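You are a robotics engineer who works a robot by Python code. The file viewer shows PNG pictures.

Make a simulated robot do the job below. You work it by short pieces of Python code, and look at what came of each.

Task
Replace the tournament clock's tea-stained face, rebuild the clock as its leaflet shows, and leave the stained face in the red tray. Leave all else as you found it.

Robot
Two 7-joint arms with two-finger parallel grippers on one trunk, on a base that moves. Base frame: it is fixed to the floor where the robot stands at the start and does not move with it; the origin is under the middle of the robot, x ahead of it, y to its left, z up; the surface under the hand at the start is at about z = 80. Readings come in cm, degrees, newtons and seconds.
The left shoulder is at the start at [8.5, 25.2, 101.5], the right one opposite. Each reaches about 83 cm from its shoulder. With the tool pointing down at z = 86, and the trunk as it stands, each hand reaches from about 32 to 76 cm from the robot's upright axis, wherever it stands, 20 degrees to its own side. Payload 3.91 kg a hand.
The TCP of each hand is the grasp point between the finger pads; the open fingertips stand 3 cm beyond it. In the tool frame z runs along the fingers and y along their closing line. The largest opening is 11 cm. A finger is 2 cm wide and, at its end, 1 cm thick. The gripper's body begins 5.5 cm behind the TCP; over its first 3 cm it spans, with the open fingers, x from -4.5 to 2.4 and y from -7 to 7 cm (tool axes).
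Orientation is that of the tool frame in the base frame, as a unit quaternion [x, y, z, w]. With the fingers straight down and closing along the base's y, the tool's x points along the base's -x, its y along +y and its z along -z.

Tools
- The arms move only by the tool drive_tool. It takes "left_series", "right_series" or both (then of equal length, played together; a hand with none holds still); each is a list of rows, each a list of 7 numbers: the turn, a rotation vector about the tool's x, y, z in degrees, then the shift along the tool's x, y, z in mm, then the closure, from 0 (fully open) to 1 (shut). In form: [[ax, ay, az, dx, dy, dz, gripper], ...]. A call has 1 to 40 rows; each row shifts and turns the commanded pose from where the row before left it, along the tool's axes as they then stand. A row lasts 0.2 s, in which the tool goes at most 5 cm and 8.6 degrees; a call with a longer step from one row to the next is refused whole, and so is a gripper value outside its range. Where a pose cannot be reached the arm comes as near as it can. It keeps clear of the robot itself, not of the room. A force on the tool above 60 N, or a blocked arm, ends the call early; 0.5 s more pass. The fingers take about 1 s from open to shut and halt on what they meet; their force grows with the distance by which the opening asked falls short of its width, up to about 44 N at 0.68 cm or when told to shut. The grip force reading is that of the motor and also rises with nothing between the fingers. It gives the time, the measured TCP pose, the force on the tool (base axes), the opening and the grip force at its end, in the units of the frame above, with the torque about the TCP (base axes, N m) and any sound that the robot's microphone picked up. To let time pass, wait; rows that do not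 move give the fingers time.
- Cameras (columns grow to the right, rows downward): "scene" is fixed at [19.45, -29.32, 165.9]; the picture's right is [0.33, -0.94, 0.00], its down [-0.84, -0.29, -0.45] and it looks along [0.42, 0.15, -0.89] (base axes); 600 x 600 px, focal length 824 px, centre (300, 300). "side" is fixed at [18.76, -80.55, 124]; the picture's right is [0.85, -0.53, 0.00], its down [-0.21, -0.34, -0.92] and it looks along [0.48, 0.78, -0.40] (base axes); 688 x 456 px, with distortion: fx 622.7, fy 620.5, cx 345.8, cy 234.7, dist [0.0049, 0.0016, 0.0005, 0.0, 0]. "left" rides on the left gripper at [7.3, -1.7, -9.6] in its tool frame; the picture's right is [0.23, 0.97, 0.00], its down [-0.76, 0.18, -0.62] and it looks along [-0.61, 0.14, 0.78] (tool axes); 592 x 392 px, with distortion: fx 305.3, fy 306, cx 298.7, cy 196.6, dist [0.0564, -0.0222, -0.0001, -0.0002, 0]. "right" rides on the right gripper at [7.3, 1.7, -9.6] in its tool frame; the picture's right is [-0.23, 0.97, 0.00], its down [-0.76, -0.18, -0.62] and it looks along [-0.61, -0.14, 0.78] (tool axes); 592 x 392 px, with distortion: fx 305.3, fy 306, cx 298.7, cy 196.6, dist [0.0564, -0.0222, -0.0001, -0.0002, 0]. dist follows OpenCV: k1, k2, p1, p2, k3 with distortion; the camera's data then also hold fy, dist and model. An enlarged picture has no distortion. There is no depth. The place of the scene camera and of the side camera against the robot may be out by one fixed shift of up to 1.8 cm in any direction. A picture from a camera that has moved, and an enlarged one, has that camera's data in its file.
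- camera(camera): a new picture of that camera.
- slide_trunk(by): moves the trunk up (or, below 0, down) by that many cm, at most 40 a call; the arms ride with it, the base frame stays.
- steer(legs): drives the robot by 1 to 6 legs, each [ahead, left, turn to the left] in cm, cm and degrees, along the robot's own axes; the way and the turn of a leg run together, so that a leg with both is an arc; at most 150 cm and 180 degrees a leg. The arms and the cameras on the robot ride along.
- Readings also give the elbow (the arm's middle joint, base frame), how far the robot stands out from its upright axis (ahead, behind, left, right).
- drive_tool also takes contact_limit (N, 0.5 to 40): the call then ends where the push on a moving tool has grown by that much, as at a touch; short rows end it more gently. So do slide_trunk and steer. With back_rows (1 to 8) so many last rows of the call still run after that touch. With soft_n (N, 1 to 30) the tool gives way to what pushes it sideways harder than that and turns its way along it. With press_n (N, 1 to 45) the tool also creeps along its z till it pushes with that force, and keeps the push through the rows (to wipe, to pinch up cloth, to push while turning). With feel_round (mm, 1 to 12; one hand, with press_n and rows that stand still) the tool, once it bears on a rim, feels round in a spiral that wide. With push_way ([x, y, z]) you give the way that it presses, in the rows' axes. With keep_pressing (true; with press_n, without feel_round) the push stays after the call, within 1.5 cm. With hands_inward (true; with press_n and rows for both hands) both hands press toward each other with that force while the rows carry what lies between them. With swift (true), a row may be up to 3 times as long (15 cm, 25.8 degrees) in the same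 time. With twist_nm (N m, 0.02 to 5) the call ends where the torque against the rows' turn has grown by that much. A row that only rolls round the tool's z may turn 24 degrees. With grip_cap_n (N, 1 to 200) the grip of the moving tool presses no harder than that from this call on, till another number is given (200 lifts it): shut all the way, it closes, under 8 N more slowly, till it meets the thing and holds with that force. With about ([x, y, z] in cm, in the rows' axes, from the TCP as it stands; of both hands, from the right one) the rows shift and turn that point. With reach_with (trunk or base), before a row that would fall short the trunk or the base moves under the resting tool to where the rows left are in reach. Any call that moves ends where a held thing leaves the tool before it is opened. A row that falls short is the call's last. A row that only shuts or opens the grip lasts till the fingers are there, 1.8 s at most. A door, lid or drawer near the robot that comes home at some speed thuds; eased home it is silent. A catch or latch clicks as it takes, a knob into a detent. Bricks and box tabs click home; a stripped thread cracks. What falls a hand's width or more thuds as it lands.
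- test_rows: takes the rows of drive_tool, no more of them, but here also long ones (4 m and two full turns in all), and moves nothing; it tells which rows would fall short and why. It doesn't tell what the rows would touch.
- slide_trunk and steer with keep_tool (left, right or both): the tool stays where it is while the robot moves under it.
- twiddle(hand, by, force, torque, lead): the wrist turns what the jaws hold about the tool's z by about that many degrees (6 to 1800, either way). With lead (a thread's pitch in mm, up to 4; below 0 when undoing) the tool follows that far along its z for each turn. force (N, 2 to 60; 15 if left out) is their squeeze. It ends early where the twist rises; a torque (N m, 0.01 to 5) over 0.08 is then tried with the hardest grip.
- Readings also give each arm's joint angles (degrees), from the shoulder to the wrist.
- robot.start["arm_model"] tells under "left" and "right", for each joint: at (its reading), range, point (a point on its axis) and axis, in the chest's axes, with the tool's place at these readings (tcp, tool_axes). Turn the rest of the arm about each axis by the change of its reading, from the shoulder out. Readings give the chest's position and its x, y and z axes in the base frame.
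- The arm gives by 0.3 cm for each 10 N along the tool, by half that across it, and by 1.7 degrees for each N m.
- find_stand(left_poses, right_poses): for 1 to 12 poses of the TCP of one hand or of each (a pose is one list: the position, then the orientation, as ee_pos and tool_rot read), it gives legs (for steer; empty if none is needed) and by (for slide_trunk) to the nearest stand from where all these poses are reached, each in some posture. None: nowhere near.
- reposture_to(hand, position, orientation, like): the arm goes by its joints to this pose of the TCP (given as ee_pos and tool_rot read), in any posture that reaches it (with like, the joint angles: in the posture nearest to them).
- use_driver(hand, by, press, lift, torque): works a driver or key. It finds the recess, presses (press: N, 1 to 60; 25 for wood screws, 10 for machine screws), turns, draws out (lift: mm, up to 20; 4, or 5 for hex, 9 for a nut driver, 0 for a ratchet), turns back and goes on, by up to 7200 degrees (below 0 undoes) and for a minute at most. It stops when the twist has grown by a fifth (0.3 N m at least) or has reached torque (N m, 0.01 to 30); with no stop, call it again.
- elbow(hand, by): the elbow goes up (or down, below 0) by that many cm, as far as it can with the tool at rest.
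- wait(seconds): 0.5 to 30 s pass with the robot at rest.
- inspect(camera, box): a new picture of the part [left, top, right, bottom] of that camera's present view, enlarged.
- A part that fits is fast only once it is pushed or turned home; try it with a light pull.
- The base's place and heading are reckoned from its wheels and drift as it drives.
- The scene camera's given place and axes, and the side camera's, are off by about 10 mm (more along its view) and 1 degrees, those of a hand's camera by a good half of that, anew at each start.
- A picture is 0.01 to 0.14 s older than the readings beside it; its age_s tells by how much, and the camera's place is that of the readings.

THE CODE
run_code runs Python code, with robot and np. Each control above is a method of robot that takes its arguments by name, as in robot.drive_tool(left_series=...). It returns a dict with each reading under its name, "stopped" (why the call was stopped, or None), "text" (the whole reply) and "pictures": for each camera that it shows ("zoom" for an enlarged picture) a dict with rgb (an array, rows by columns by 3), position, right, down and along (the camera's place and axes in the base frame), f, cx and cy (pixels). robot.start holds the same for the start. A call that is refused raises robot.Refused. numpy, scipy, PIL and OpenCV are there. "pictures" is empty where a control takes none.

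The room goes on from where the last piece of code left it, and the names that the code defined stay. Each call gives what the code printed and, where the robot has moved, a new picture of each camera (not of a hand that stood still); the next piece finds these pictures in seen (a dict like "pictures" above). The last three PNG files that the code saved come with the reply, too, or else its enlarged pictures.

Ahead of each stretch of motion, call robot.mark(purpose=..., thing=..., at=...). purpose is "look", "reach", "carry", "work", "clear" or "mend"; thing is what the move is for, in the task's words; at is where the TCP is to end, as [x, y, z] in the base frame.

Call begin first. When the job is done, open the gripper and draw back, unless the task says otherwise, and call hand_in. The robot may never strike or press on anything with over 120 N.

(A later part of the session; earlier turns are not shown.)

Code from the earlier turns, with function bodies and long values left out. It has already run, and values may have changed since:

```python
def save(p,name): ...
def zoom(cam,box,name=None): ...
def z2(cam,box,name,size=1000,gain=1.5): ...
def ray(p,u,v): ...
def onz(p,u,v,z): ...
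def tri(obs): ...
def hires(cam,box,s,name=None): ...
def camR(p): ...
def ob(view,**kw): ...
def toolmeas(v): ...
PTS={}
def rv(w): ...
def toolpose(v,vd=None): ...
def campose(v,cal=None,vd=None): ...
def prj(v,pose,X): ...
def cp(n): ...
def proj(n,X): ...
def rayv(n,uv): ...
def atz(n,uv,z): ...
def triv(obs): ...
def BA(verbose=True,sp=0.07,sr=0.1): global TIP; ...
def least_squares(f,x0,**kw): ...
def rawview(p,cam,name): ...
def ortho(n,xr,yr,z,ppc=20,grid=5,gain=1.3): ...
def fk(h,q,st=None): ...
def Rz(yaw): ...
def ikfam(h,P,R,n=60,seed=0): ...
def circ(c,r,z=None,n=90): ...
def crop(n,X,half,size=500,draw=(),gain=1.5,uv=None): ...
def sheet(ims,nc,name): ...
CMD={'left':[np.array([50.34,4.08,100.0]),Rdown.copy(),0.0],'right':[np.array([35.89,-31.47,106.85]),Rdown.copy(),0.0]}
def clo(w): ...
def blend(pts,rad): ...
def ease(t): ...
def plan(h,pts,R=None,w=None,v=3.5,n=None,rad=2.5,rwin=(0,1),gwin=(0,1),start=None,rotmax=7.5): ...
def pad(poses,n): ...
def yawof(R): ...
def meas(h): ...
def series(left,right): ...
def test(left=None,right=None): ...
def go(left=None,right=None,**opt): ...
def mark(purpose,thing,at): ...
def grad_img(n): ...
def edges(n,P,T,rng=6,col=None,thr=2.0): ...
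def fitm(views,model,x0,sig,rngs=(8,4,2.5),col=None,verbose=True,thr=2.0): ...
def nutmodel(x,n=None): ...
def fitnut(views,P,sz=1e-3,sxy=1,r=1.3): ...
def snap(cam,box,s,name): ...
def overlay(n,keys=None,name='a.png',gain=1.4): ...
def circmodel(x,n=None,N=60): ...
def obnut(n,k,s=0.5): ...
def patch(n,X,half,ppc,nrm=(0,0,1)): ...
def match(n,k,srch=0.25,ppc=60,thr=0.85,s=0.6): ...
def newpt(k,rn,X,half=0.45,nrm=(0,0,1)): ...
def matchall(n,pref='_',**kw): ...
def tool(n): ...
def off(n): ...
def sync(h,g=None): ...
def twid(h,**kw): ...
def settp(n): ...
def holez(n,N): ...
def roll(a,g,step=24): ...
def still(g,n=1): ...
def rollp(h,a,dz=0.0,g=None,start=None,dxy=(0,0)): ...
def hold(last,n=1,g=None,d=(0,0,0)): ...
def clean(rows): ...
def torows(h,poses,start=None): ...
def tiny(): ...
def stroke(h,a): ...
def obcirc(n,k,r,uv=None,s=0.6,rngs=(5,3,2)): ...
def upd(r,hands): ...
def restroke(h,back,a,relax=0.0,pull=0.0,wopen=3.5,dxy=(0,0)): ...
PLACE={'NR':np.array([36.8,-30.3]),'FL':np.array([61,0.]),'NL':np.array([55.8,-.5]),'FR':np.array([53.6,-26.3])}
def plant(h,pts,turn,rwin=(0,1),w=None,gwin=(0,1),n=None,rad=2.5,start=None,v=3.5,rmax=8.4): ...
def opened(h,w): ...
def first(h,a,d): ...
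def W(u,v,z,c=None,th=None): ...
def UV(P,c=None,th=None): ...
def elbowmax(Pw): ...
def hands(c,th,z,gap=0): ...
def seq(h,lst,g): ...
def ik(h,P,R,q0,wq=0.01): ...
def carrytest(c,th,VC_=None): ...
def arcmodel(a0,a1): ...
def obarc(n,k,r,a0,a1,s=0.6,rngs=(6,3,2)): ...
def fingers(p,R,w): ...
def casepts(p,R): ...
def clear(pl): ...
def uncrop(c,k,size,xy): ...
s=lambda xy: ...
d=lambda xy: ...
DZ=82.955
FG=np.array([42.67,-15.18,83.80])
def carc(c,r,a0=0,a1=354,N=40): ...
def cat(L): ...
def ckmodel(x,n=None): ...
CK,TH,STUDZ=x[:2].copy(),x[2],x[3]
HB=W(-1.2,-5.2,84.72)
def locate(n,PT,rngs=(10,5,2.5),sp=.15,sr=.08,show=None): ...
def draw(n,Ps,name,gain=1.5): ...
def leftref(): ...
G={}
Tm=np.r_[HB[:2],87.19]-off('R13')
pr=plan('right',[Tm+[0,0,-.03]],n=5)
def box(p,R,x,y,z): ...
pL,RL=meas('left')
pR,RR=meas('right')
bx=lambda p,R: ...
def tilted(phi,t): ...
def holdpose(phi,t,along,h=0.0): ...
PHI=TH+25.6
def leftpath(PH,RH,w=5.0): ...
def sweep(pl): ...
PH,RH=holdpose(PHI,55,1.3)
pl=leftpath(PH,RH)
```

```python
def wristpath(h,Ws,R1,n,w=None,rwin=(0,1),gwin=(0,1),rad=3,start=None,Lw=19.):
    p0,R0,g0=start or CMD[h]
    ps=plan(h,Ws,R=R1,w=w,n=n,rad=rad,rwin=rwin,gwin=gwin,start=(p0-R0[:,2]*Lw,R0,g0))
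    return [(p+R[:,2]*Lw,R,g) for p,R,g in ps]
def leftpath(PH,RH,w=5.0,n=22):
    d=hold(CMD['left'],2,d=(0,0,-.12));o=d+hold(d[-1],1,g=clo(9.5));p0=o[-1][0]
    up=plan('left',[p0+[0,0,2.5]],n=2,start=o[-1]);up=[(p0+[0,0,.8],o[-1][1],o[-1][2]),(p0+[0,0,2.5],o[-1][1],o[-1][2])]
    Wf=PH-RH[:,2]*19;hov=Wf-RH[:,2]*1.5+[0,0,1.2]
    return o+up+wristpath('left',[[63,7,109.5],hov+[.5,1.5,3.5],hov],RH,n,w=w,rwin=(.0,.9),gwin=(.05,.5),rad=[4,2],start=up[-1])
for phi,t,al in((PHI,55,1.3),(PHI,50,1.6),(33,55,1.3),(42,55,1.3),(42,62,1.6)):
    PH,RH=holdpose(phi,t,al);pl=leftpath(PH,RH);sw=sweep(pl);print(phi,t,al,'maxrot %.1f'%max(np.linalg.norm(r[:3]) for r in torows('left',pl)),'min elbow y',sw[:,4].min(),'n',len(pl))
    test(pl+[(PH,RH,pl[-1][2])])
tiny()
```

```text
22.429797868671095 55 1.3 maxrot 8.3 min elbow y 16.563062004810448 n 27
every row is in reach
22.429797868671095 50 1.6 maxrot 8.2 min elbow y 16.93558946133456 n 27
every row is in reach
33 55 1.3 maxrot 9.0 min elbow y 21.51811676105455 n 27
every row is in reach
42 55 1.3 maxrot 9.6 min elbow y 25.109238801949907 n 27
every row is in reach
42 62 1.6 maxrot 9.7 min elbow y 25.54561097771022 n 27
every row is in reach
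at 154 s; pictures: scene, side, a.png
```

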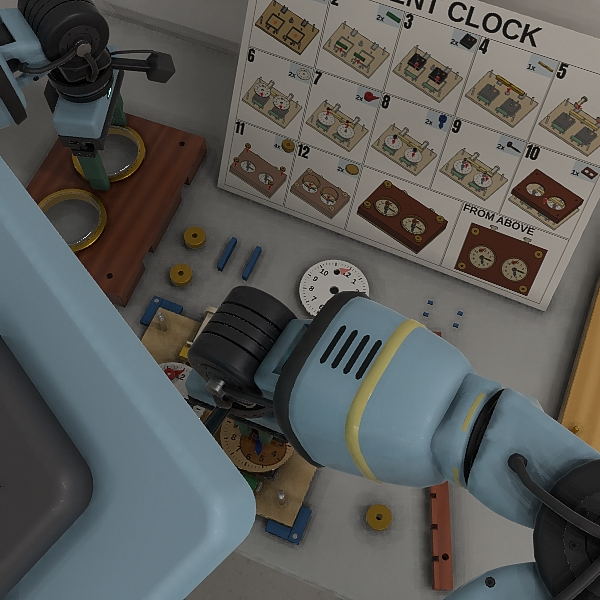

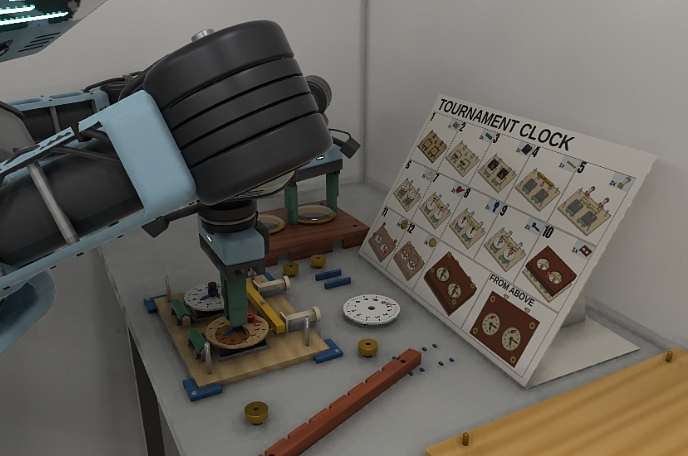

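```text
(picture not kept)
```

```python
import itertools
def hboxes(w,h):
    sg=1 if h=='right' else -1
    B=[]
    for s in(-1,1):
        B.append(((-1,1),sorted((s*w/2,s*(w/2+1.0))),(0.2,3.0)))
        B.append(((-1.1,1.1),sorted((s*w/2,s*(w/2+1.45))),(-5.5,0.2)))
        B.append(((-2.1,2.1),sorted((s*w/2,s*(w/2+1.6))),(-5.5,-3.0)))
    B+=[((-2.3,2.3),(-5.7,5.7),(-11,-5.5)),((-4.6,-2),(-2,2),(-11.5,-6.2)),((-3.7,3.7),(-3.7,3.7),(-15,-10.5)),((6.3,10.3),(sg*1.9-1.8,sg*1.9+1.8),(-13,-8.7)),((-5.2,5.2),(-5.2,5.2),(-24,-14))]
    return np.array(B,float)
def hpts(p,R,w,h,step=.35):
    o=[]
    for i,b in enumerate(hboxes(w,h)):
        st=step if i<6 else .9
        g=[np.linspace(lo,hi,max(2,int((hi-lo)/st)+1)) for lo,hi in b]
        X=np.stack(np.meshgrid(*g,indexing='ij'),-1).reshape(-1,3)
        m=((X==b[:,0])|(X==b[:,1])).any(1);o.append(X[m])
    return p+np.vstack(o)@R.T
def sdbox(X,b):
    q=np.maximum(b[:,0]-X,X-b[:,1]);return np.linalg.norm(np.maximum(q,0),axis=1)+np.minimum(q.max(1),0)
def handgap(A,B):
    X=(hpts(A[0],A[1],11*(1-A[2]),'left')-B[0])@B[1]
    d=[sdbox(X,b).min() for b in hboxes(11*(1-B[2]),'right')];return round(min(d),2),int(np.argmin(d))
def sdcyl(X,c,r,z):
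    q=np.stack([np.hypot(X[:,0]-c[0],X[:,1]-c[1])-r,X[:,2]-z],1);return np.linalg.norm(np.maximum(q,0),axis=1)+np.minimum(q.max(1),0)
def envgap(P,h,skip=()):
    X=hpts(P[0],P[1],11*(1-P[2]),h);a=np.radians(TH);d=X[:,:2]-CK;U=np.c_[d[:,0]*np.cos(a)+d[:,1]*np.sin(a),-d[:,0]*np.sin(a)+d[:,1]*np.cos(a),X[:,2]]
    E=dict(dialR=sdcyl(U,(-1.2,-5.2),4,DZ),dialL=sdcyl(U,(-1.2,5.2),4,DZ),hubR=sdcyl(U,(-1.2,-5.2),.7,84.72),hubL=sdcyl(U,(-1.2,5.2),.7,84.72),flagR=sdcyl(U,(.96,-4.15),.6,83.8),flagL=sdcyl(U,(.96,6.25),.6,83.8),
       fbl=sdcyl(U,(2.1,-5.3),.15,83.2),rocker=sdbox(U,np.array([[3.7,5.3],[-6.6,6.6],[80,83.4]])),plung=sdbox(U,np.array([[5,10.6],[-6.3,6.3],[80,83.6]])),face=sdcyl(X,PTS['faceC'],4,81.3),table=X[:,2]-80.1,
       case=sdbox(X,np.array([[50,74.5],[3.4,21.5],[80,84.2]])))
    for i,(u,v) in enumerate(itertools.product((-6.4,6.4),(-9.9,9.9))): E['stud%d'%i]=sdcyl(U,(u,v),.3,STUDZ)
    for k,c in PLACE.items(): E['p'+k]=sdcyl(X,c,1.3,81.85)
    E={k:v.min() for k,v in E.items() if k not in skip};k=min(E,key=E.get);return k,round(E[k],2)
PH,RH=holdpose(PHI+2,55,1.35);pl=leftpath(PH,RH,5.1);HOLD=(PH,RH,pl[-1][2]);Rn=(CMD['right'][0],CMD['right'][1],clo(1.2))
for P in pl[3:]+[HOLD]: print(np.round(P[0],1),envgap(P,'left',('dialR',)),handgap(P,Rn))
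print('hour',handgap(HOLD,(np.r_[HB[:2],86.1],Rz(TH+24),clo(2.1))),envgap((np.r_[HB[:2],86.1],Rz(TH+24),clo(2.1)),'right',('dialR','hubR')))
for yaw,t in((TH+10,0),(TH+24,0),(TH+24,10),(TH+10,12),(TH+50,0),(TH+65,0)):
    R=tilted(yaw+180,t);p=np.r_[FG[:2],83.27+np.sin(np.radians(t))*.6]-R[:,2]*3
    print('flag',yaw,t,handgap(HOLD,(p,R,clo(1.8))),envgap((p,R,clo(1.8)),'right',('flagR','hubR','fbl')))
```

```text
[67.4 13.7 86.7] ('case', np.float64(-0.52)) (np.float64(25.6), 10)
[67.4 13.7 88.4] ('case', np.float64(1.18)) (np.float64(25.6), 10)
[67.2 13.6 88.4] ('case', np.float64(1.19)) (np.float64(25.45), 10)
[66.6 13.4 88.6] ('case', np.float64(1.21)) (np.float64(25.02), 10)
[65.6 13.  88.8] ('case', np.float64(1.27)) (np.float64(24.35), 10)
[64.3 12.5 89.1] ('case', np.float64(1.42)) (np.float64(23.48), 10)
[62.7 11.8 89.5] ('case', np.float64(1.68)) (np.float64(22.45), 10)
[60.8 10.9 90.1] ('case', np.float64(2.07)) (np.float64(21.16), 10)
[58.8  9.6 90.6] ('case', np.float64(2.45)) (np.float64(19.28), 10)
[56.7  8.1 90.9] ('case', np.float64(2.74)) (np.float64(17.27), 10)
[54.7  6.2 91.1] ('case', np.float64(2.87)) (np.float64(15.24), 10)
[52.8  4.2 91. ] ('case', np.float64(2.86)) (np.float64(12.99), 10)
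[51.1  2.  90.8] ('case', np.float64(2.83)) (np.float64(10.56), 10)
[49.6 -0.3 90.7] ('case', np.float64(3.02)) (np.float64(8.21), 6)
[48.2 -2.8 90.7] ('stud3', np.float64(2.65)) (np.float64(5.53), 6)
[47.1 -5.3 90.6] ('stud3', np.float64(3.72)) (np.float64(3.42), 6)
[46.2 -7.7 90.6] ('flagL', np.float64(3.69)) (np.float64(2.52), 5)
[ 45.5 -10.1  90.6] ('hubL', np.float64(3.44)) (np.float64(1.01), 5)
[ 45.1 -12.   90.3] ('flagR', np.float64(4.09)) (np.float64(1.04), 5)
[ 44.8 -13.3  89.7] ('plung', np.float64(3.54)) (np.float64(1.53), 2)
[ 44.7 -13.7  88.8] ('plung', np.float64(2.76)) (np.float64(1.35), 4)
[ 44.6 -14.   88.1] ('plung', np.float64(2.29)) (np.float64(1.06), 4)
[ 44.5 -14.2  87.6] ('rocker', np.float64(2.01)) (np.float64(0.91), 4)
[ 44.5 -14.3  87.5] ('rocker', np.float64(1.91)) (np.float64(0.9), 4)
[ 43.4 -14.8  85.4] ('plung', np.float64(0.02)) (np.float64(0.68), 3)
hour (np.float64(0.44), 0) ('flagR', np.float64(1.1))
flag 6.829797868671095 0 (np.float64(-0.69), 7) ('dialR', np.float64(0.31))
flag 20.829797868671093 0 (np.float64(-0.55), 7) ('dialR', np.float64(0.31))
flag 20.829797868671093 10 (np.float64(0.11), 1) ('dialR', np.float64(0.25))
flag 6.829797868671095 12 (np.float64(0.14), 4) ('dialR', np.float64(0.23))
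flag 46.82979786867109 0 (np.float64(-0.49), 7) ('dialR', np.float64(0.31))
flag 61.82979786867109 0 (np.float64(-0.89), 6) ('dialR', np.float64(0.31))
at 154 s; pictures: none, as the robot has not moved
```

```python
mark('carry','clock case onto the table',CMD['left'][0]+[0,0,-.15])
d=plan('left',[CMD['left'][0]+[0,0,-.15]],n=2);r=go(d+hold(d[-1],3))
if r['left_mean force'][2]<-1.5:
    d=plan('left',[CMD['left'][0]+[0,0,-.08]],n=2);r=go(d+hold(d[-1],3))
if r['left_mean force'][2]>-1.5:
    CASEREST=(CMD['left'][0].copy(),CMD['left'][1].copy())
    snap('left',[140,10,592,290],3,'L17');settp('L17')
    PH,RH=holdpose(PHI+2,53,1.4);pl=leftpath(PH,RH,5.1)[2:]
    if 'every row' in test(pl)['text']:
        mark('reach','stained face, to hold it down',pl[-1][0]);r=go(pl)
tiny()
```

```text
t 154.9 stopped: None
  | left joints allow a turn about the tool's z of: [130.0, -210.0]
  left pos [67.44 13.68 86.05] d [ 0.04 -0.02  0.2 ] yaw 102.6 drot [-0.29 -0.36 -0.28] F [0.0, 0.1, -1.1] T [-0.06, -0.23, -0.03] w 8.4 gf 44.2 elbow [41.26, 30.23, 103.21] q [127.4, 13.9, -88.5, 51.9, -89.3, 92.9, -39.3]
  out [73.5, 31.9, 37.1, 51.4] chest [6.74, 0.02, 102.89] base [0.06, -0.07, 0.1]
  mean left [-0.21, -0.01, -1.61]
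t 156.0 stopped: None
  | left joints allow a turn about the tool's z of: [130.0, -210.0]
  left pos [67.37 13.73 86.05] d [-0.03  0.03  0.28] yaw 102.6 drot [-0.2  -0.43 -0.28] F [-0.5, 1.0, 1.5] T [-0.01, -0.18, 0.03] w 8.4 gf 43.8 elbow [41.26, 30.23, 103.21] q [127.4, 14.0, -88.5, 52.2, -89.3, 92.9, -39.1]
  out [73.4, 31.9, 37.2, 51.4] chest [6.72, 0.02, 102.89] base [0.06, -0.07, 0.1]
  mean left [-0.32, 0.02, 1.2]
L17 cam-cmd [0.196 0.029 0.31 ] [-0.208 -0.27  -0.29 ] ee-cmd [-0.03  0.03  0.28]
every row is in reach
t 161.5 stopped: None
  | left joints allow a turn about the tool's z of: [270.0, -90.0]
  left pos [ 44.37 -14.4   87.64] d [-0.07 -0.1   0.05] yaw -155.9 drot [ 0.05 -0.38 -0.15] F [0.1, -0.3, 0.0] T [-0.01, -0.02, 0.05] w 5.11 gf 0.0 elbow [41.37, 17.4, 101.86] q [126.4, -8.7, -98.4, 53.1, -31.1, 89.9, 82.5]
  out [64.5, 31.9, 31.5, 51.5] chest [6.83, 0.02, 102.72] base [0.06, -0.07, 0.1]
at 161 s; pictures: scene, left, side, a.png
```

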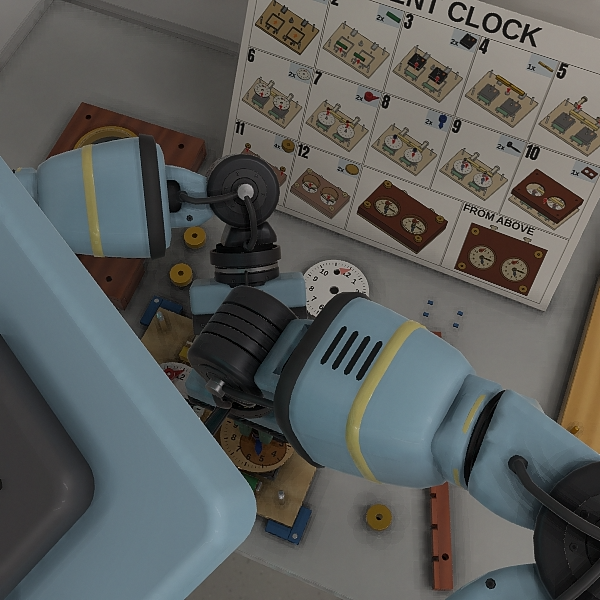

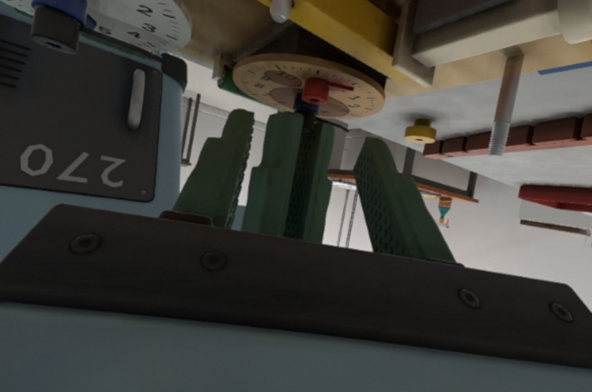

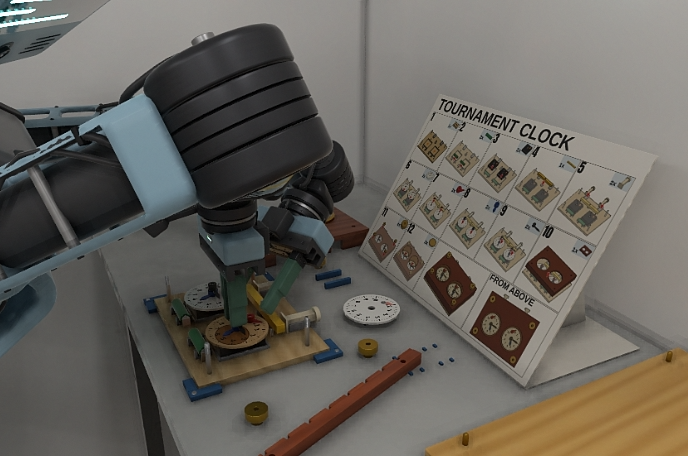

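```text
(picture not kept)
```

```python
mark('work','stained face: hold it down',PH)
pl=plan('left',[PH+[0.03,.05,.9],PH+[0.03,.05,.12]],n=7,rad=.6)
if 'every row' in test(pl)['text']:
    r=go(pl+hold(pl[-1],2),contact_limit=4)
    snap('side',[170,250,330,380],5,'D18');snap('left',[180,20,450,200],3,'L18');settp('L18')
    p,R=meas('left')
    sheet([crop('D18',HB+[2,0,0],330,750,draw=[fingers(p,R,5.1)]),crop('L18',HB,400,750)[::-1,::-1]],2,'a.png')
```

```text
every row is in reach
t 163.4 stopped: None
  | left joints allow a turn about the tool's z of: [270.0, -100.0]
  left pos [ 43.4  -14.88  85.58] d [ 0.02 -0.14 -0.03] yaw -155.8 drot [ 0.17 -0.41 -0.22] F [0.4, 0.1, 0.5] T [0.04, 0.03, 0.02] w 5.11 gf 0.1 elbow [40.83, 17.73, 100.88] q [124.7, -8.4, -99.2, 55.7, -32.1, 87.0, 82.6]
  out [63.4, 31.9, 31.5, 51.5] chest [6.83, 0.03, 102.72] base [0.06, -0.07, 0.1]
  mean left [-0.05, 0.05, 0.86]
L18 cam-cmd [-0.059 -0.101 -0.108] [ 0.025 -0.272 -0.277] ee-cmd [ 0.02  -0.135 -0.029]
at 163 s; pictures: scene, left, side, a.png
```

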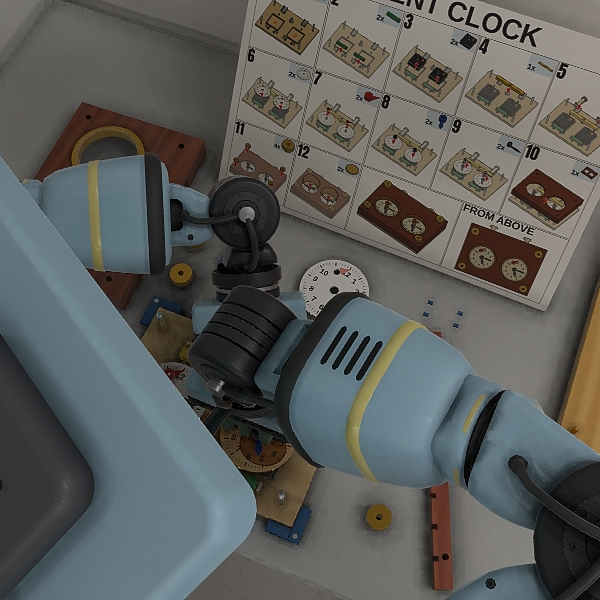

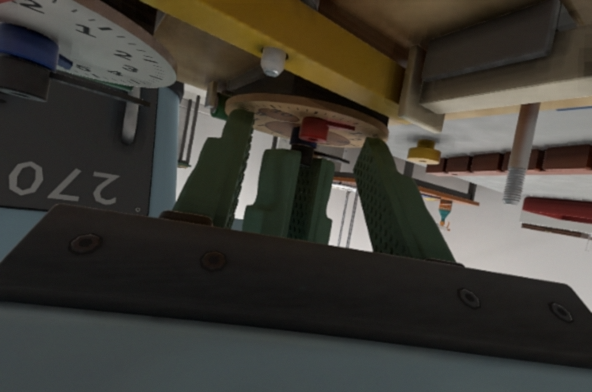

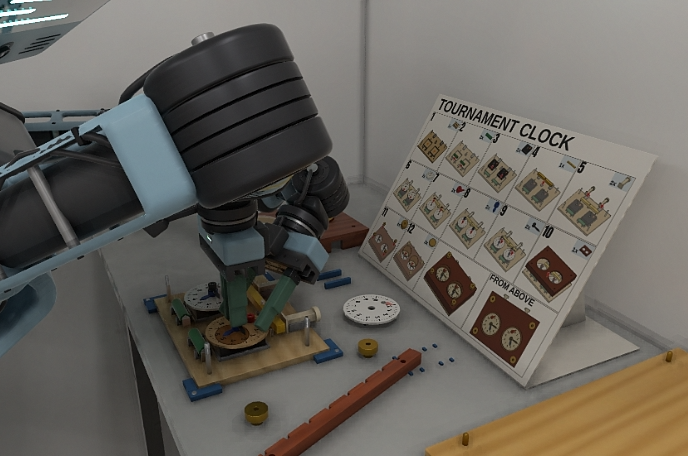

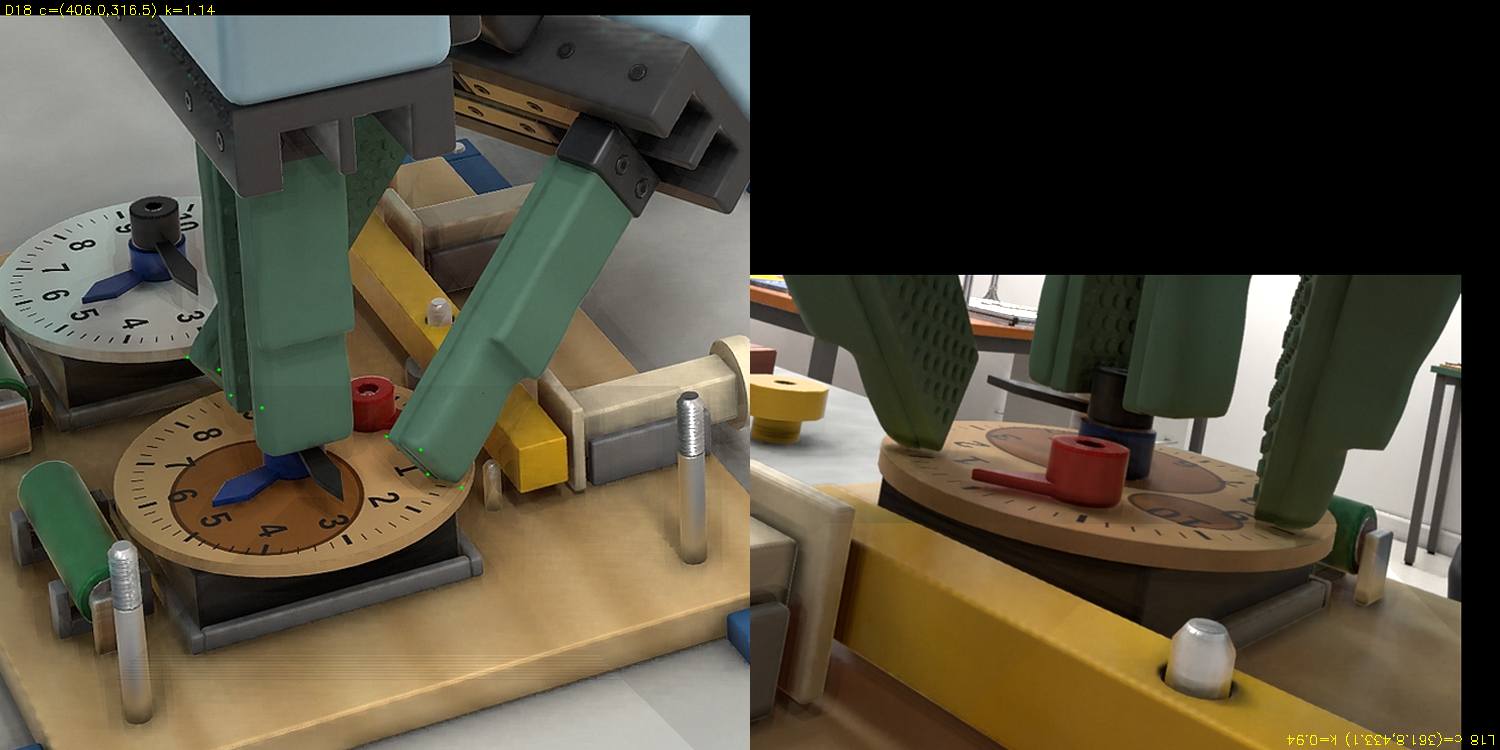

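```python
way=(CMD['left'][1].T@np.array([0,0,-1.])).tolist()
r=robot.drive_tool(left_series=still(CMD['left'][2],6),press_n=15,push_way=way,keep_pressing=True);upd(r,['left'])
mark('work','minute hand: pull off',Tm+[0,0,1.3])
pr=plan('right',[Tm+[0,0,.6]],n=5)
r=go(None,pr+hold(pr[-1],3),contact_limit=13);print('left F',r['left_ft_force'],r['left_ee_pos'])
snap('left',[180,20,450,200],3,'L19');settp('L19');snap('side',[170,290,300,380],6,'D19')
sheet([crop('D19',HB-[0,0,1.2],260,750),crop('L19',HB,300,750)[::-1,::-1]],2,'a.png')
```

```text
t 164.8 stopped: None
  | left joints allow a turn about the tool's z of: [270.0, -100.0]
  left pos [ 43.33 -14.82  85.58] d [-0.05 -0.08 -0.03] yaw -155.8 drot [-0.33  0.43 -0.06] F [0.5, 0.0, 14.7] T [-0.03, 0.29, -0.02] w 5.11 gf 0.0 elbow [40.87, 17.18, 100.98] q [124.3, -8.5, -99.1, 55.1, -31.8, 87.3, 82.2]
  out [63.5, 31.9, 31.5, 51.4] chest [6.78, 0.05, 102.72] base [0.06, -0.07, 0.1]
  mean left [-0.03, 0.27, 13.17]
t 166.6 stopped: None
  | right joints allow a turn about the tool's z of: [270.0, -70.0]
  | heard: pop
  right pos [ 40.3  -16.15  87.91] d [-0.13 -0.1   0.08] yaw -3.1 drot [0.   0.11 0.04] F [0.9, 0.1, -0.3] T [0.02, -0.01, -0.01] w 1.09 gf 20.0 elbow [31.52, -44.12, 116.5] q [-18.9, 141.1, 59.9, 127.9, -70.4, 69.5, -98.8]
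  out [63.5, 31.9, 31.5, 51.6] chest [6.79, 0.05, 102.72] base [0.06, -0.07, 0.1]
  mean right [0.79, 0.79, -0.04]
left F [-0.3, 1.2, 14.4] [43.33, -14.84, 85.59]
L19 cam-cmd [ 0.079 -0.098 -0.176] [-0.399  0.42  -0.124] ee-cmd [-0.05  -0.095 -0.019]
at 167 s; pictures: scene, right, side, a.png
```

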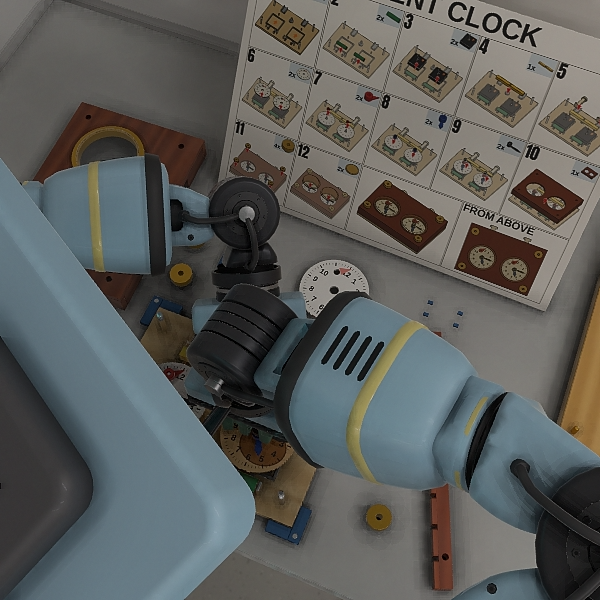

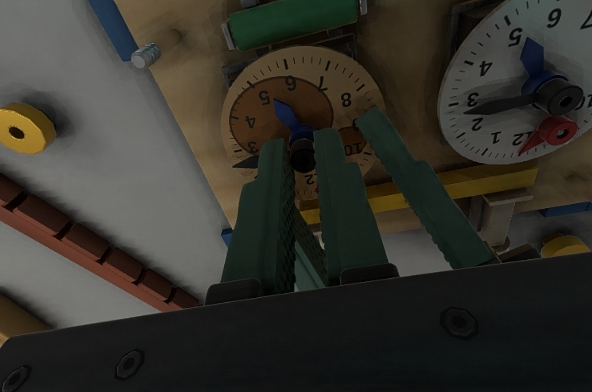

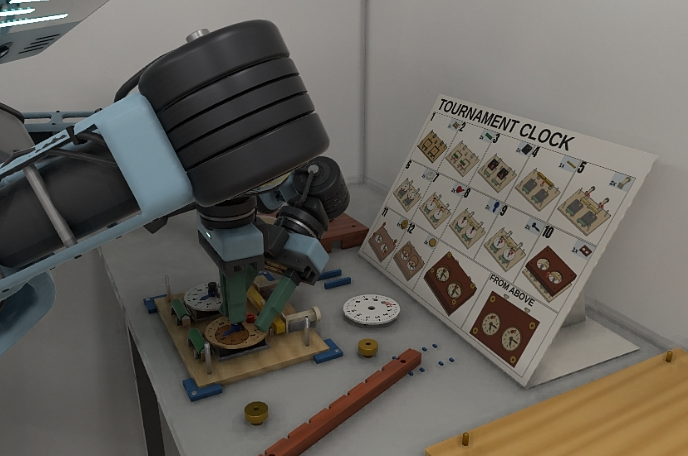

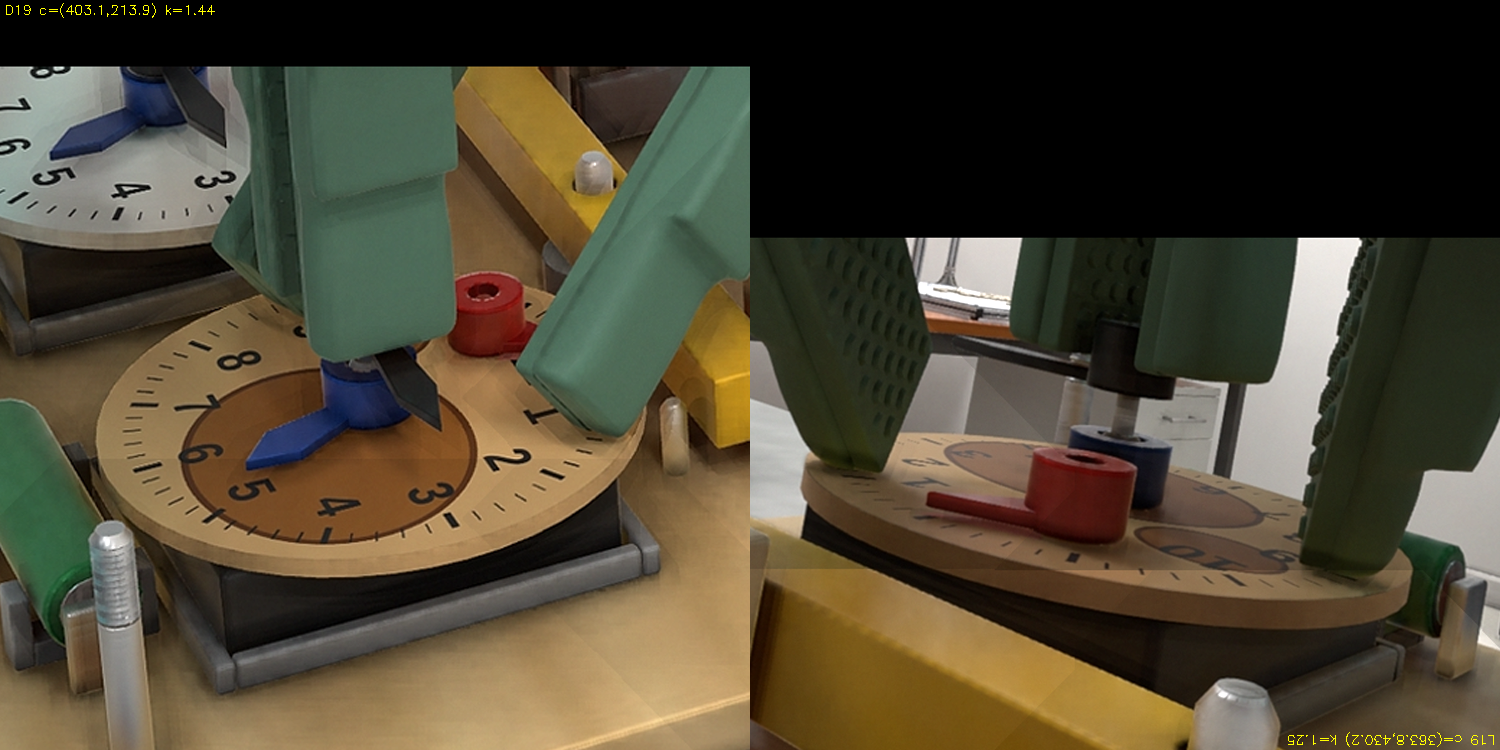

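```python
HOLD=(meas('left')[0],meas('left')[1],clo(5.1))
SP={'min':np.array([40.8,-27.0]),'hour':np.array([45.3,-28.6]),'flag':np.array([49.0,-28.0])}
up=plan('right',[Tm+[0,0,1.25]],n=2)
pr=up+plan('right',[Tm+[0,0,1.9],[39.5,-18.5,89.3],[*SP['min'],89.3],[*SP['min'],83.9]],n=11,rad=[.6,2,2.5],start=up[-1])
pr+=plan('right',[[*SP['min'],83.5]],n=3,start=pr[-1])
def chk(pr,w,skip=()):
    g=[handgap(HOLD,(p,R,clo(w) if w else gg))[0] for p,R,gg in pr];e=[envgap((p,R,clo(w) if w else gg),'right',skip) for p,R,gg in pr]
    print('hand gap',min(g),'env',min(e,key=lambda t:t[1]));return min(g)>.25 and 'every row' in test(None,pr)['text']
if chk(pr,1.2,('hubR',)):
    mark('carry','minute hand to the table',pr[-1][0]);r=go(None,pr+hold(pr[-1],3));print('left F',r['left_ft_force'])
```

```text
hand gap 0.83 env ('table', np.float64(0.4))
every row is in reach
t 170.5 stopped: None
  | right joints allow a turn about the tool's z of: [290.0, -60.0]
  right pos [ 40.69 -26.95  83.61] d [-0.11  0.05  0.11] yaw -3.1 drot [0.   0.11 0.04] F [-0.1, 1.0, -0.4] T [0.0, -0.01, 0.04] w 1.09 gf 19.9 elbow [25.14, -52.11, 111.59] q [-18.7, 122.0, 49.9, 130.4, -80.6, 72.2, -112.5]
  out [63.5, 31.9, 31.5, 59.7] chest [6.75, 0.08, 102.68] base [0.06, -0.07, 0.1]
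  mean right [0.36, 0.0, -0.02]
left F [-0.4, 0.7, 14.5]
at 171 s; pictures: scene, right, side
```

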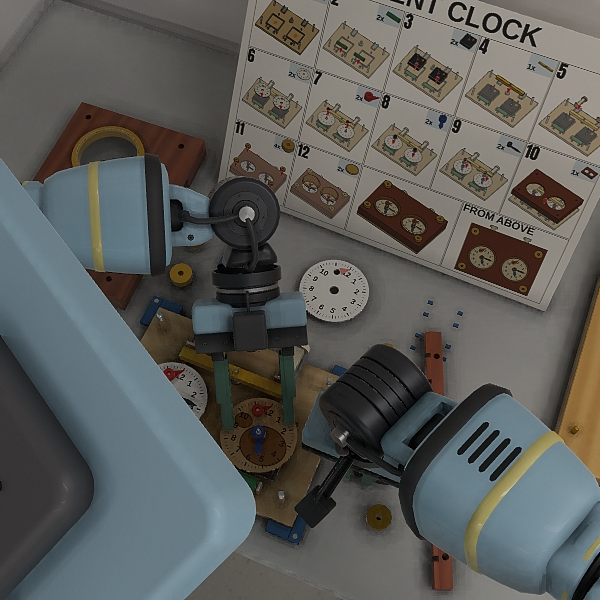

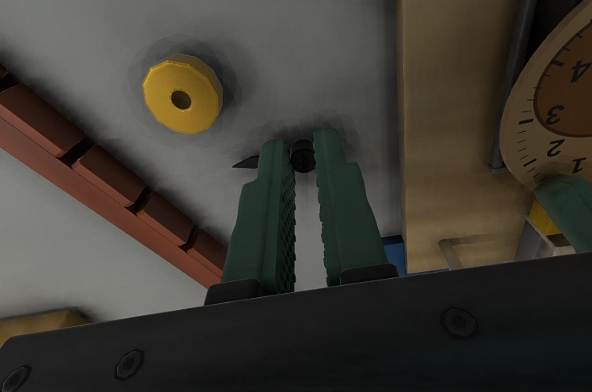

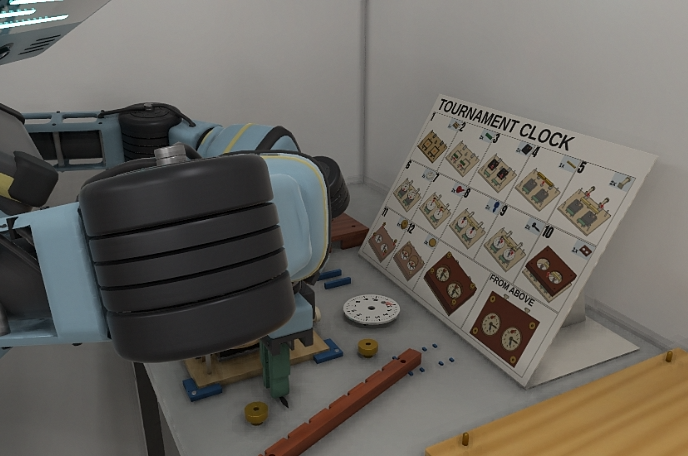

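```python
def touch(h,step=.1,nmax=4,thr=1.0):
    for i in range(nmax):
        d=hold(CMD[h],4,d=(0,0,-step));r=go(d if h=='left' else None,d if h=='right' else None)
        if r[h+'_mean force'][2]>thr: return True
    return False
snap('scene',[200,380,320,500],6,'S20')
if touch('right',.13,2):
    G['min_t']=(CMD['right'][0].copy(),CMD['right'][1].copy())
    snap('right',[220,90,370,200],5,'R20');settp('R20')
    o=opened('right',2.1);YH=TH+24
    pr=o+plant('right',[[*SP['min'],89.0],[39.0,-18.8,89.0],[*HB[:2],88.7],[*HB[:2],87.9]],YH-yawof(CMD['right'][1]),rwin=(.25,.8),n=13,rad=[2.5,2,.6],start=o[-1])
    if chk(pr,None):
        mark('reach','hour hand of the stained face',pr[-1][0]);r=go(None,pr)
        snap('right',[110,0,592,250],4,'R21');settp('R21')
        M=cat([carc(np.r_[HB[:2],83.82],.7),carc(np.r_[HB[:2],82.955],4,130,290,60)]+leftref()[1:2])
        p,R=locate('R21',M);draw('R21',[M[0],fingers(p,R,2.1)],'a.png')
```

```text
t 171.4 stopped: None
  | right joints allow a turn about the tool's z of: [290.0, -60.0]
  right pos [ 40.72 -27.03  83.38] d [-0.08 -0.03  0.01] yaw -3.1 drot [0.   0.11 0.04] F [-0.7, 0.2, 0.9] T [-0.02, -0.03, -0.02] w 1.09 gf 20.3 elbow [25.82, -52.22, 111.34] q [-18.8, 122.0, 49.8, 130.3, -80.8, 72.0, -112.5]
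  out [63.5, 31.9, 31.5, 59.7] chest [6.75, 0.09, 102.68] base [0.06, -0.07, 0.1]
  mean right [0.02, -0.25, -0.56]
t 172.8 stopped: None
  | right joints allow a turn about the tool's z of: [290.0, -60.0]
  right pos [ 40.78 -27.08  83.35] d [-0.02 -0.08  0.11] yaw -3.1 drot [0.   0.11 0.04] F [-0.7, 1.4, 4.7] T [0.02, 0.09, -0.01] w 1.09 gf 20.0 elbow [25.82, -52.22, 111.34] q [-18.9, 122.0, 49.7, 130.4, -80.9, 71.9, -112.6]
  out [63.5, 32.0, 31.5, 59.7] chest [6.73, 0.09, 102.68] base [0.06, -0.07, 0.1]
  mean right [0.13, -0.09, 1.45]
R20 cam-cmd [-0.182 -0.061  0.096] [ 0.106  0.164 -0.019] ee-cmd [-0.02 -0.08  0.11]
hand gap 0.49 env ('table', np.float64(0.14))
every row is in reach
t 176.6 stopped: None
  | right joints allow a turn about the tool's z of: [300.0, -50.0]
  right pos [ 40.34 -16.03  87.82] d [-0.11  0.08 -0.08] yaw 21.0 drot [-0.02  0.11  0.15] F [-0.1, -0.3, -0.2] T [0.04, -0.01, 0.01] w 2.11 gf 0.1 elbow [31.69, -44.08, 116.31] q [-18.8, 141.1, 60.4, 127.7, -70.2, 70.1, -123.0]
  out [63.5, 32.0, 31.5, 51.5] chest [6.75, 0.12, 102.45] base [0.06, -0.07, 0.1]
R21 cam-cmd [-0.109  0.012 -0.152] [-0.134  0.071  0.195] ee-cmd [-0.111  0.082 -0.08 ]
 locate R21 n 123 med 0.39 vd [-0.007 -0.052  0.01  -0.006  0.006  0.018] tool [ 40.389 -16.123  87.87 ] off [-0.062 -0.011 -0.03 ] rot [-0.084  0.098  0.19 ]
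at 177 s; pictures: scene, right, side, a.png
```

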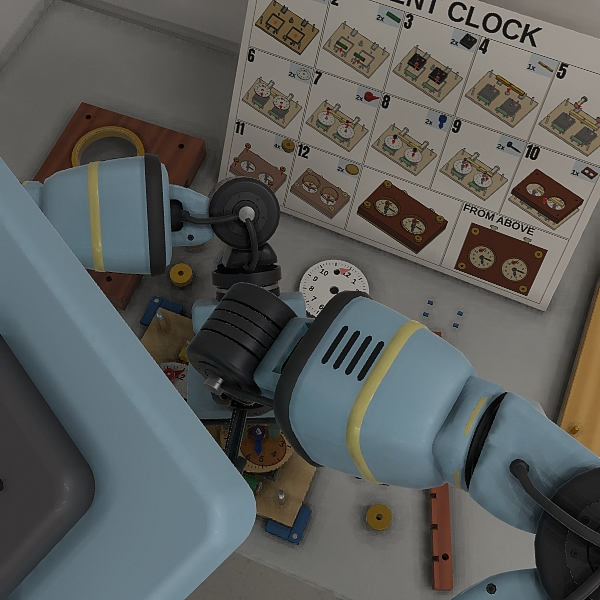

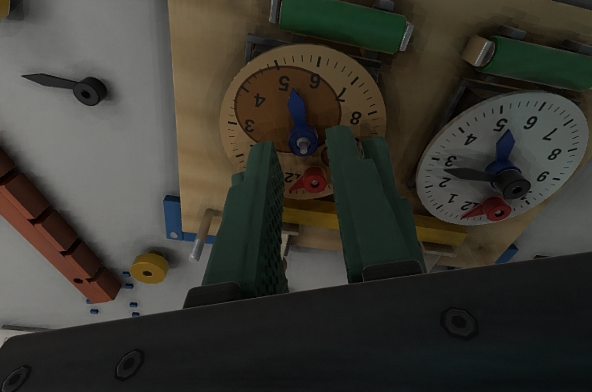

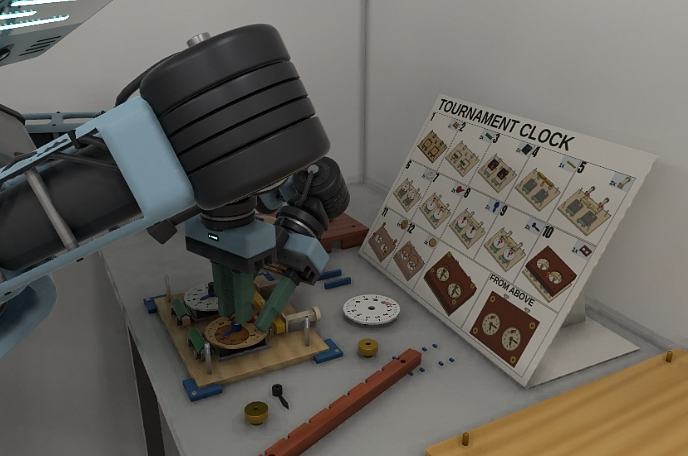

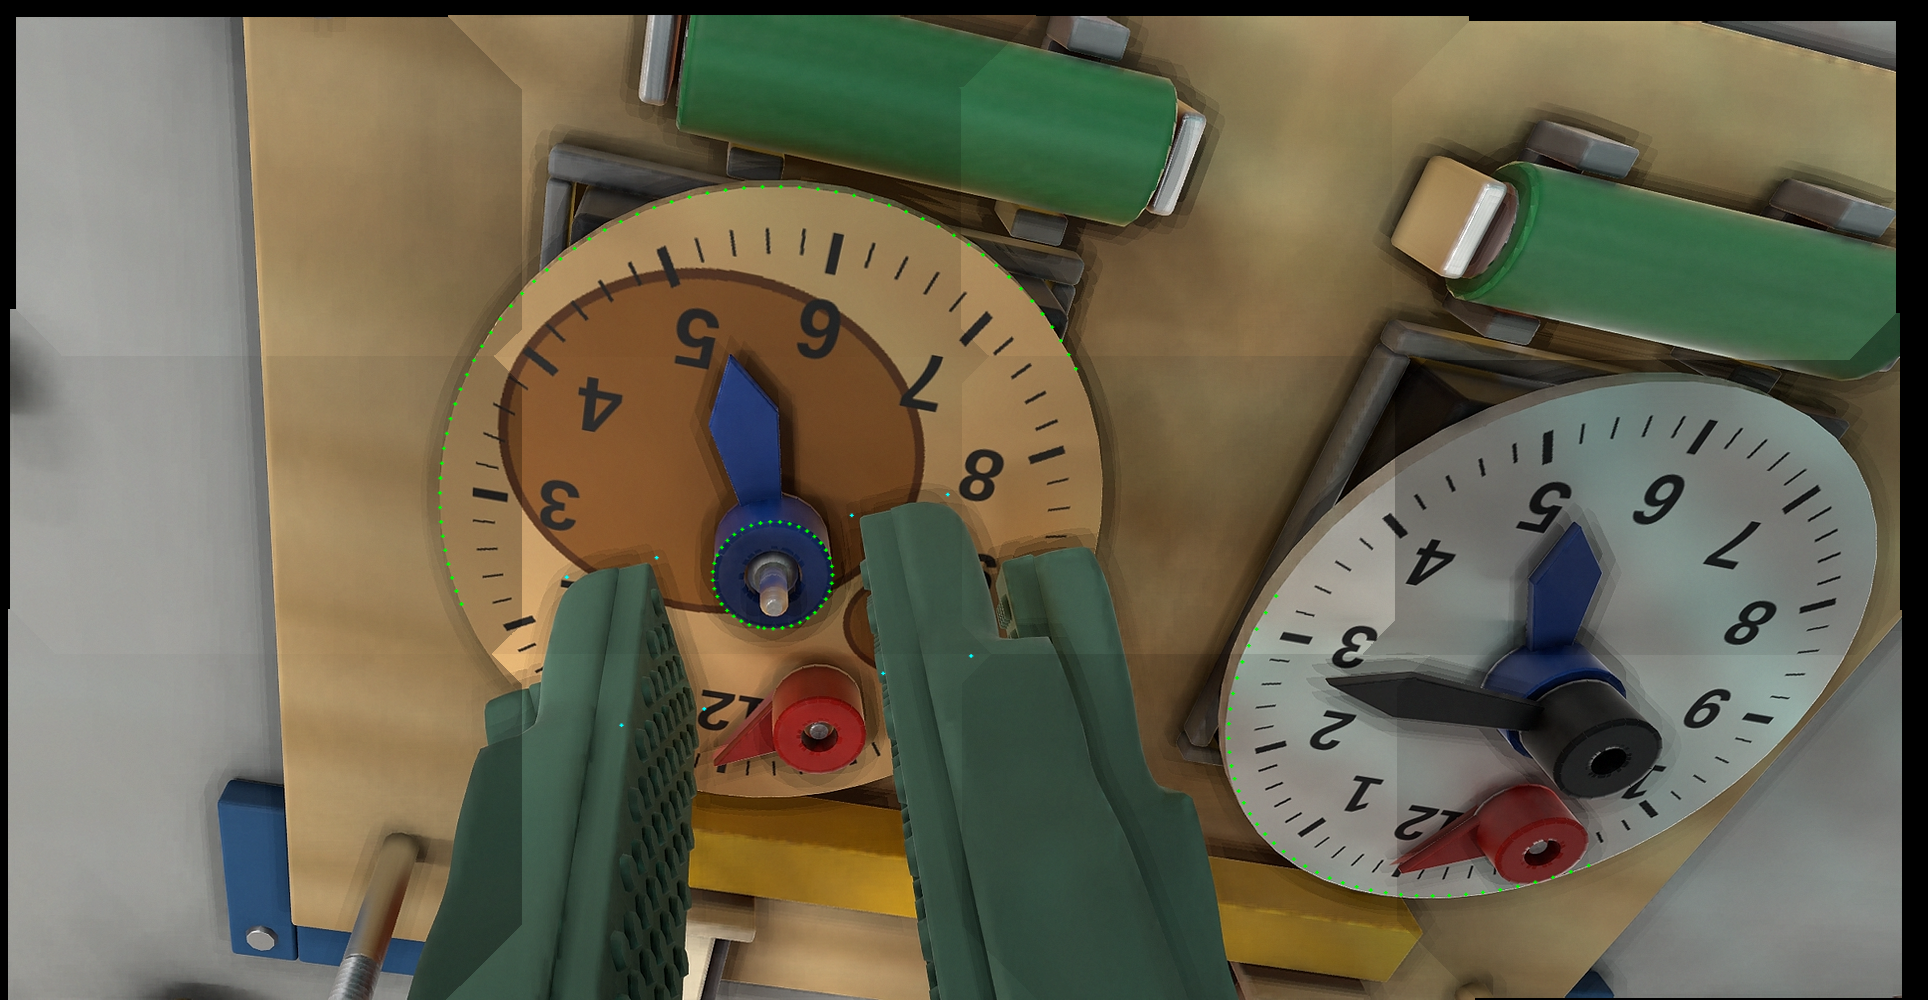

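```python
ZT=80.0
Th=np.r_[HB[:2],86.16]-off('R21')*[1,1,.5]
mark('reach','hour hand of the stained face',Th)
pr=plan('right',[Th+[0,0,.9],Th],w=2.0,n=5,rad=.3)
r=go(None,pr,contact_limit=4)
if not r['stopped']:
    r=go(None,hold(CMD['right'],3,g=1.0),grip_cap_n=22)
    G['hour']=(CMD['right'][0].copy(),CMD['right'][1].copy())
    snap('right',[200,20,420,220],4,'R22');settp('R22')
    mark('work','hour hand: pull off',Th+[0,0,2])
    pr=plan('right',[Th+[0,0,.7]],n=5)
    r=go(None,pr+hold(pr[-1],2),contact_limit=13);print('left F',r['left_ft_force'])
    snap('left',[180,20,450,200],3,'L23');settp('L23');snap('side',[170,290,300,380],6,'D23')
    sheet([crop('D23',HB-[0,0,1.2],260,750),crop('L23',HB,300,750)[::-1,::-1]],2,'a.png')
```

```text
t 178.1 stopped: None
  | right joints allow a turn about the tool's z of: [290.0, -50.0]
  right pos [ 40.55 -16.07  86.1 ] d [ 0.04  0.03 -0.08] yaw 20.9 drot [-0.02  0.11  0.04] F [0.7, -0.3, 0.2] T [-0.02, -0.01, -0.01] w 2.11 gf 0.1 elbow [31.98, -43.81, 115.93] q [-20.4, 141.6, 58.8, 128.0, -72.7, 68.2, -122.1]
  out [63.5, 32.0, 31.5, 51.4] chest [6.75, 0.12, 102.45] base [0.06, -0.07, 0.1]
t 179.3 stopped: None
  | right joints allow a turn about the tool's z of: [290.0, -50.0]
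  right pos [ 40.51 -16.04  86.13] d [-0.    0.06 -0.05] yaw 20.9 drot [-0.02  0.11  0.04] F [-1.2, 1.7, 1.0] T [0.04, 0.05, -0.01] w 1.21 gf 22.1 elbow [31.98, -43.81, 115.93] q [-20.4, 141.6, 58.8, 128.1, -72.7, 68.2, -122.1]
  out [63.5, 32.0, 31.5, 51.4] chest [6.72, 0.13, 102.45] base [0.06, -0.07, 0.1]
  mean right [-1.02, 0.79, 0.74]
R22 cam-cmd [-0.117  0.06  -0.081] [-0.083  0.113  0.129] ee-cmd [-0.003  0.06  -0.045]
t 180.9 stopped: None
  | right joints allow a turn about the tool's z of: [290.0, -50.0]
  | heard: pop
  right pos [ 40.46 -16.04  86.94] d [-0.05  0.06  0.06] yaw 20.9 drot [0.   0.   0.04] F [0.8, 0.4, -0.4] T [0.04, 0.0, -0.01] w 1.21 gf 22.3 elbow [31.82, -43.81, 115.94] q [-19.6, 141.5, 59.3, 127.9, -71.7, 68.8, -122.4]
  out [63.5, 32.0, 31.5, 51.4] chest [6.74, 0.12, 102.45] base [0.06, -0.07, 0.1]
  mean right [0.04, 0.42, -0.22]
left F [0.6, -0.8, 14.0]
L23 cam-cmd [ 0.077 -0.094 -0.175] [-0.388  0.377 -0.144] ee-cmd [-0.06  -0.095 -0.019]
at 181 s; pictures: scene, right, side, a.png
```

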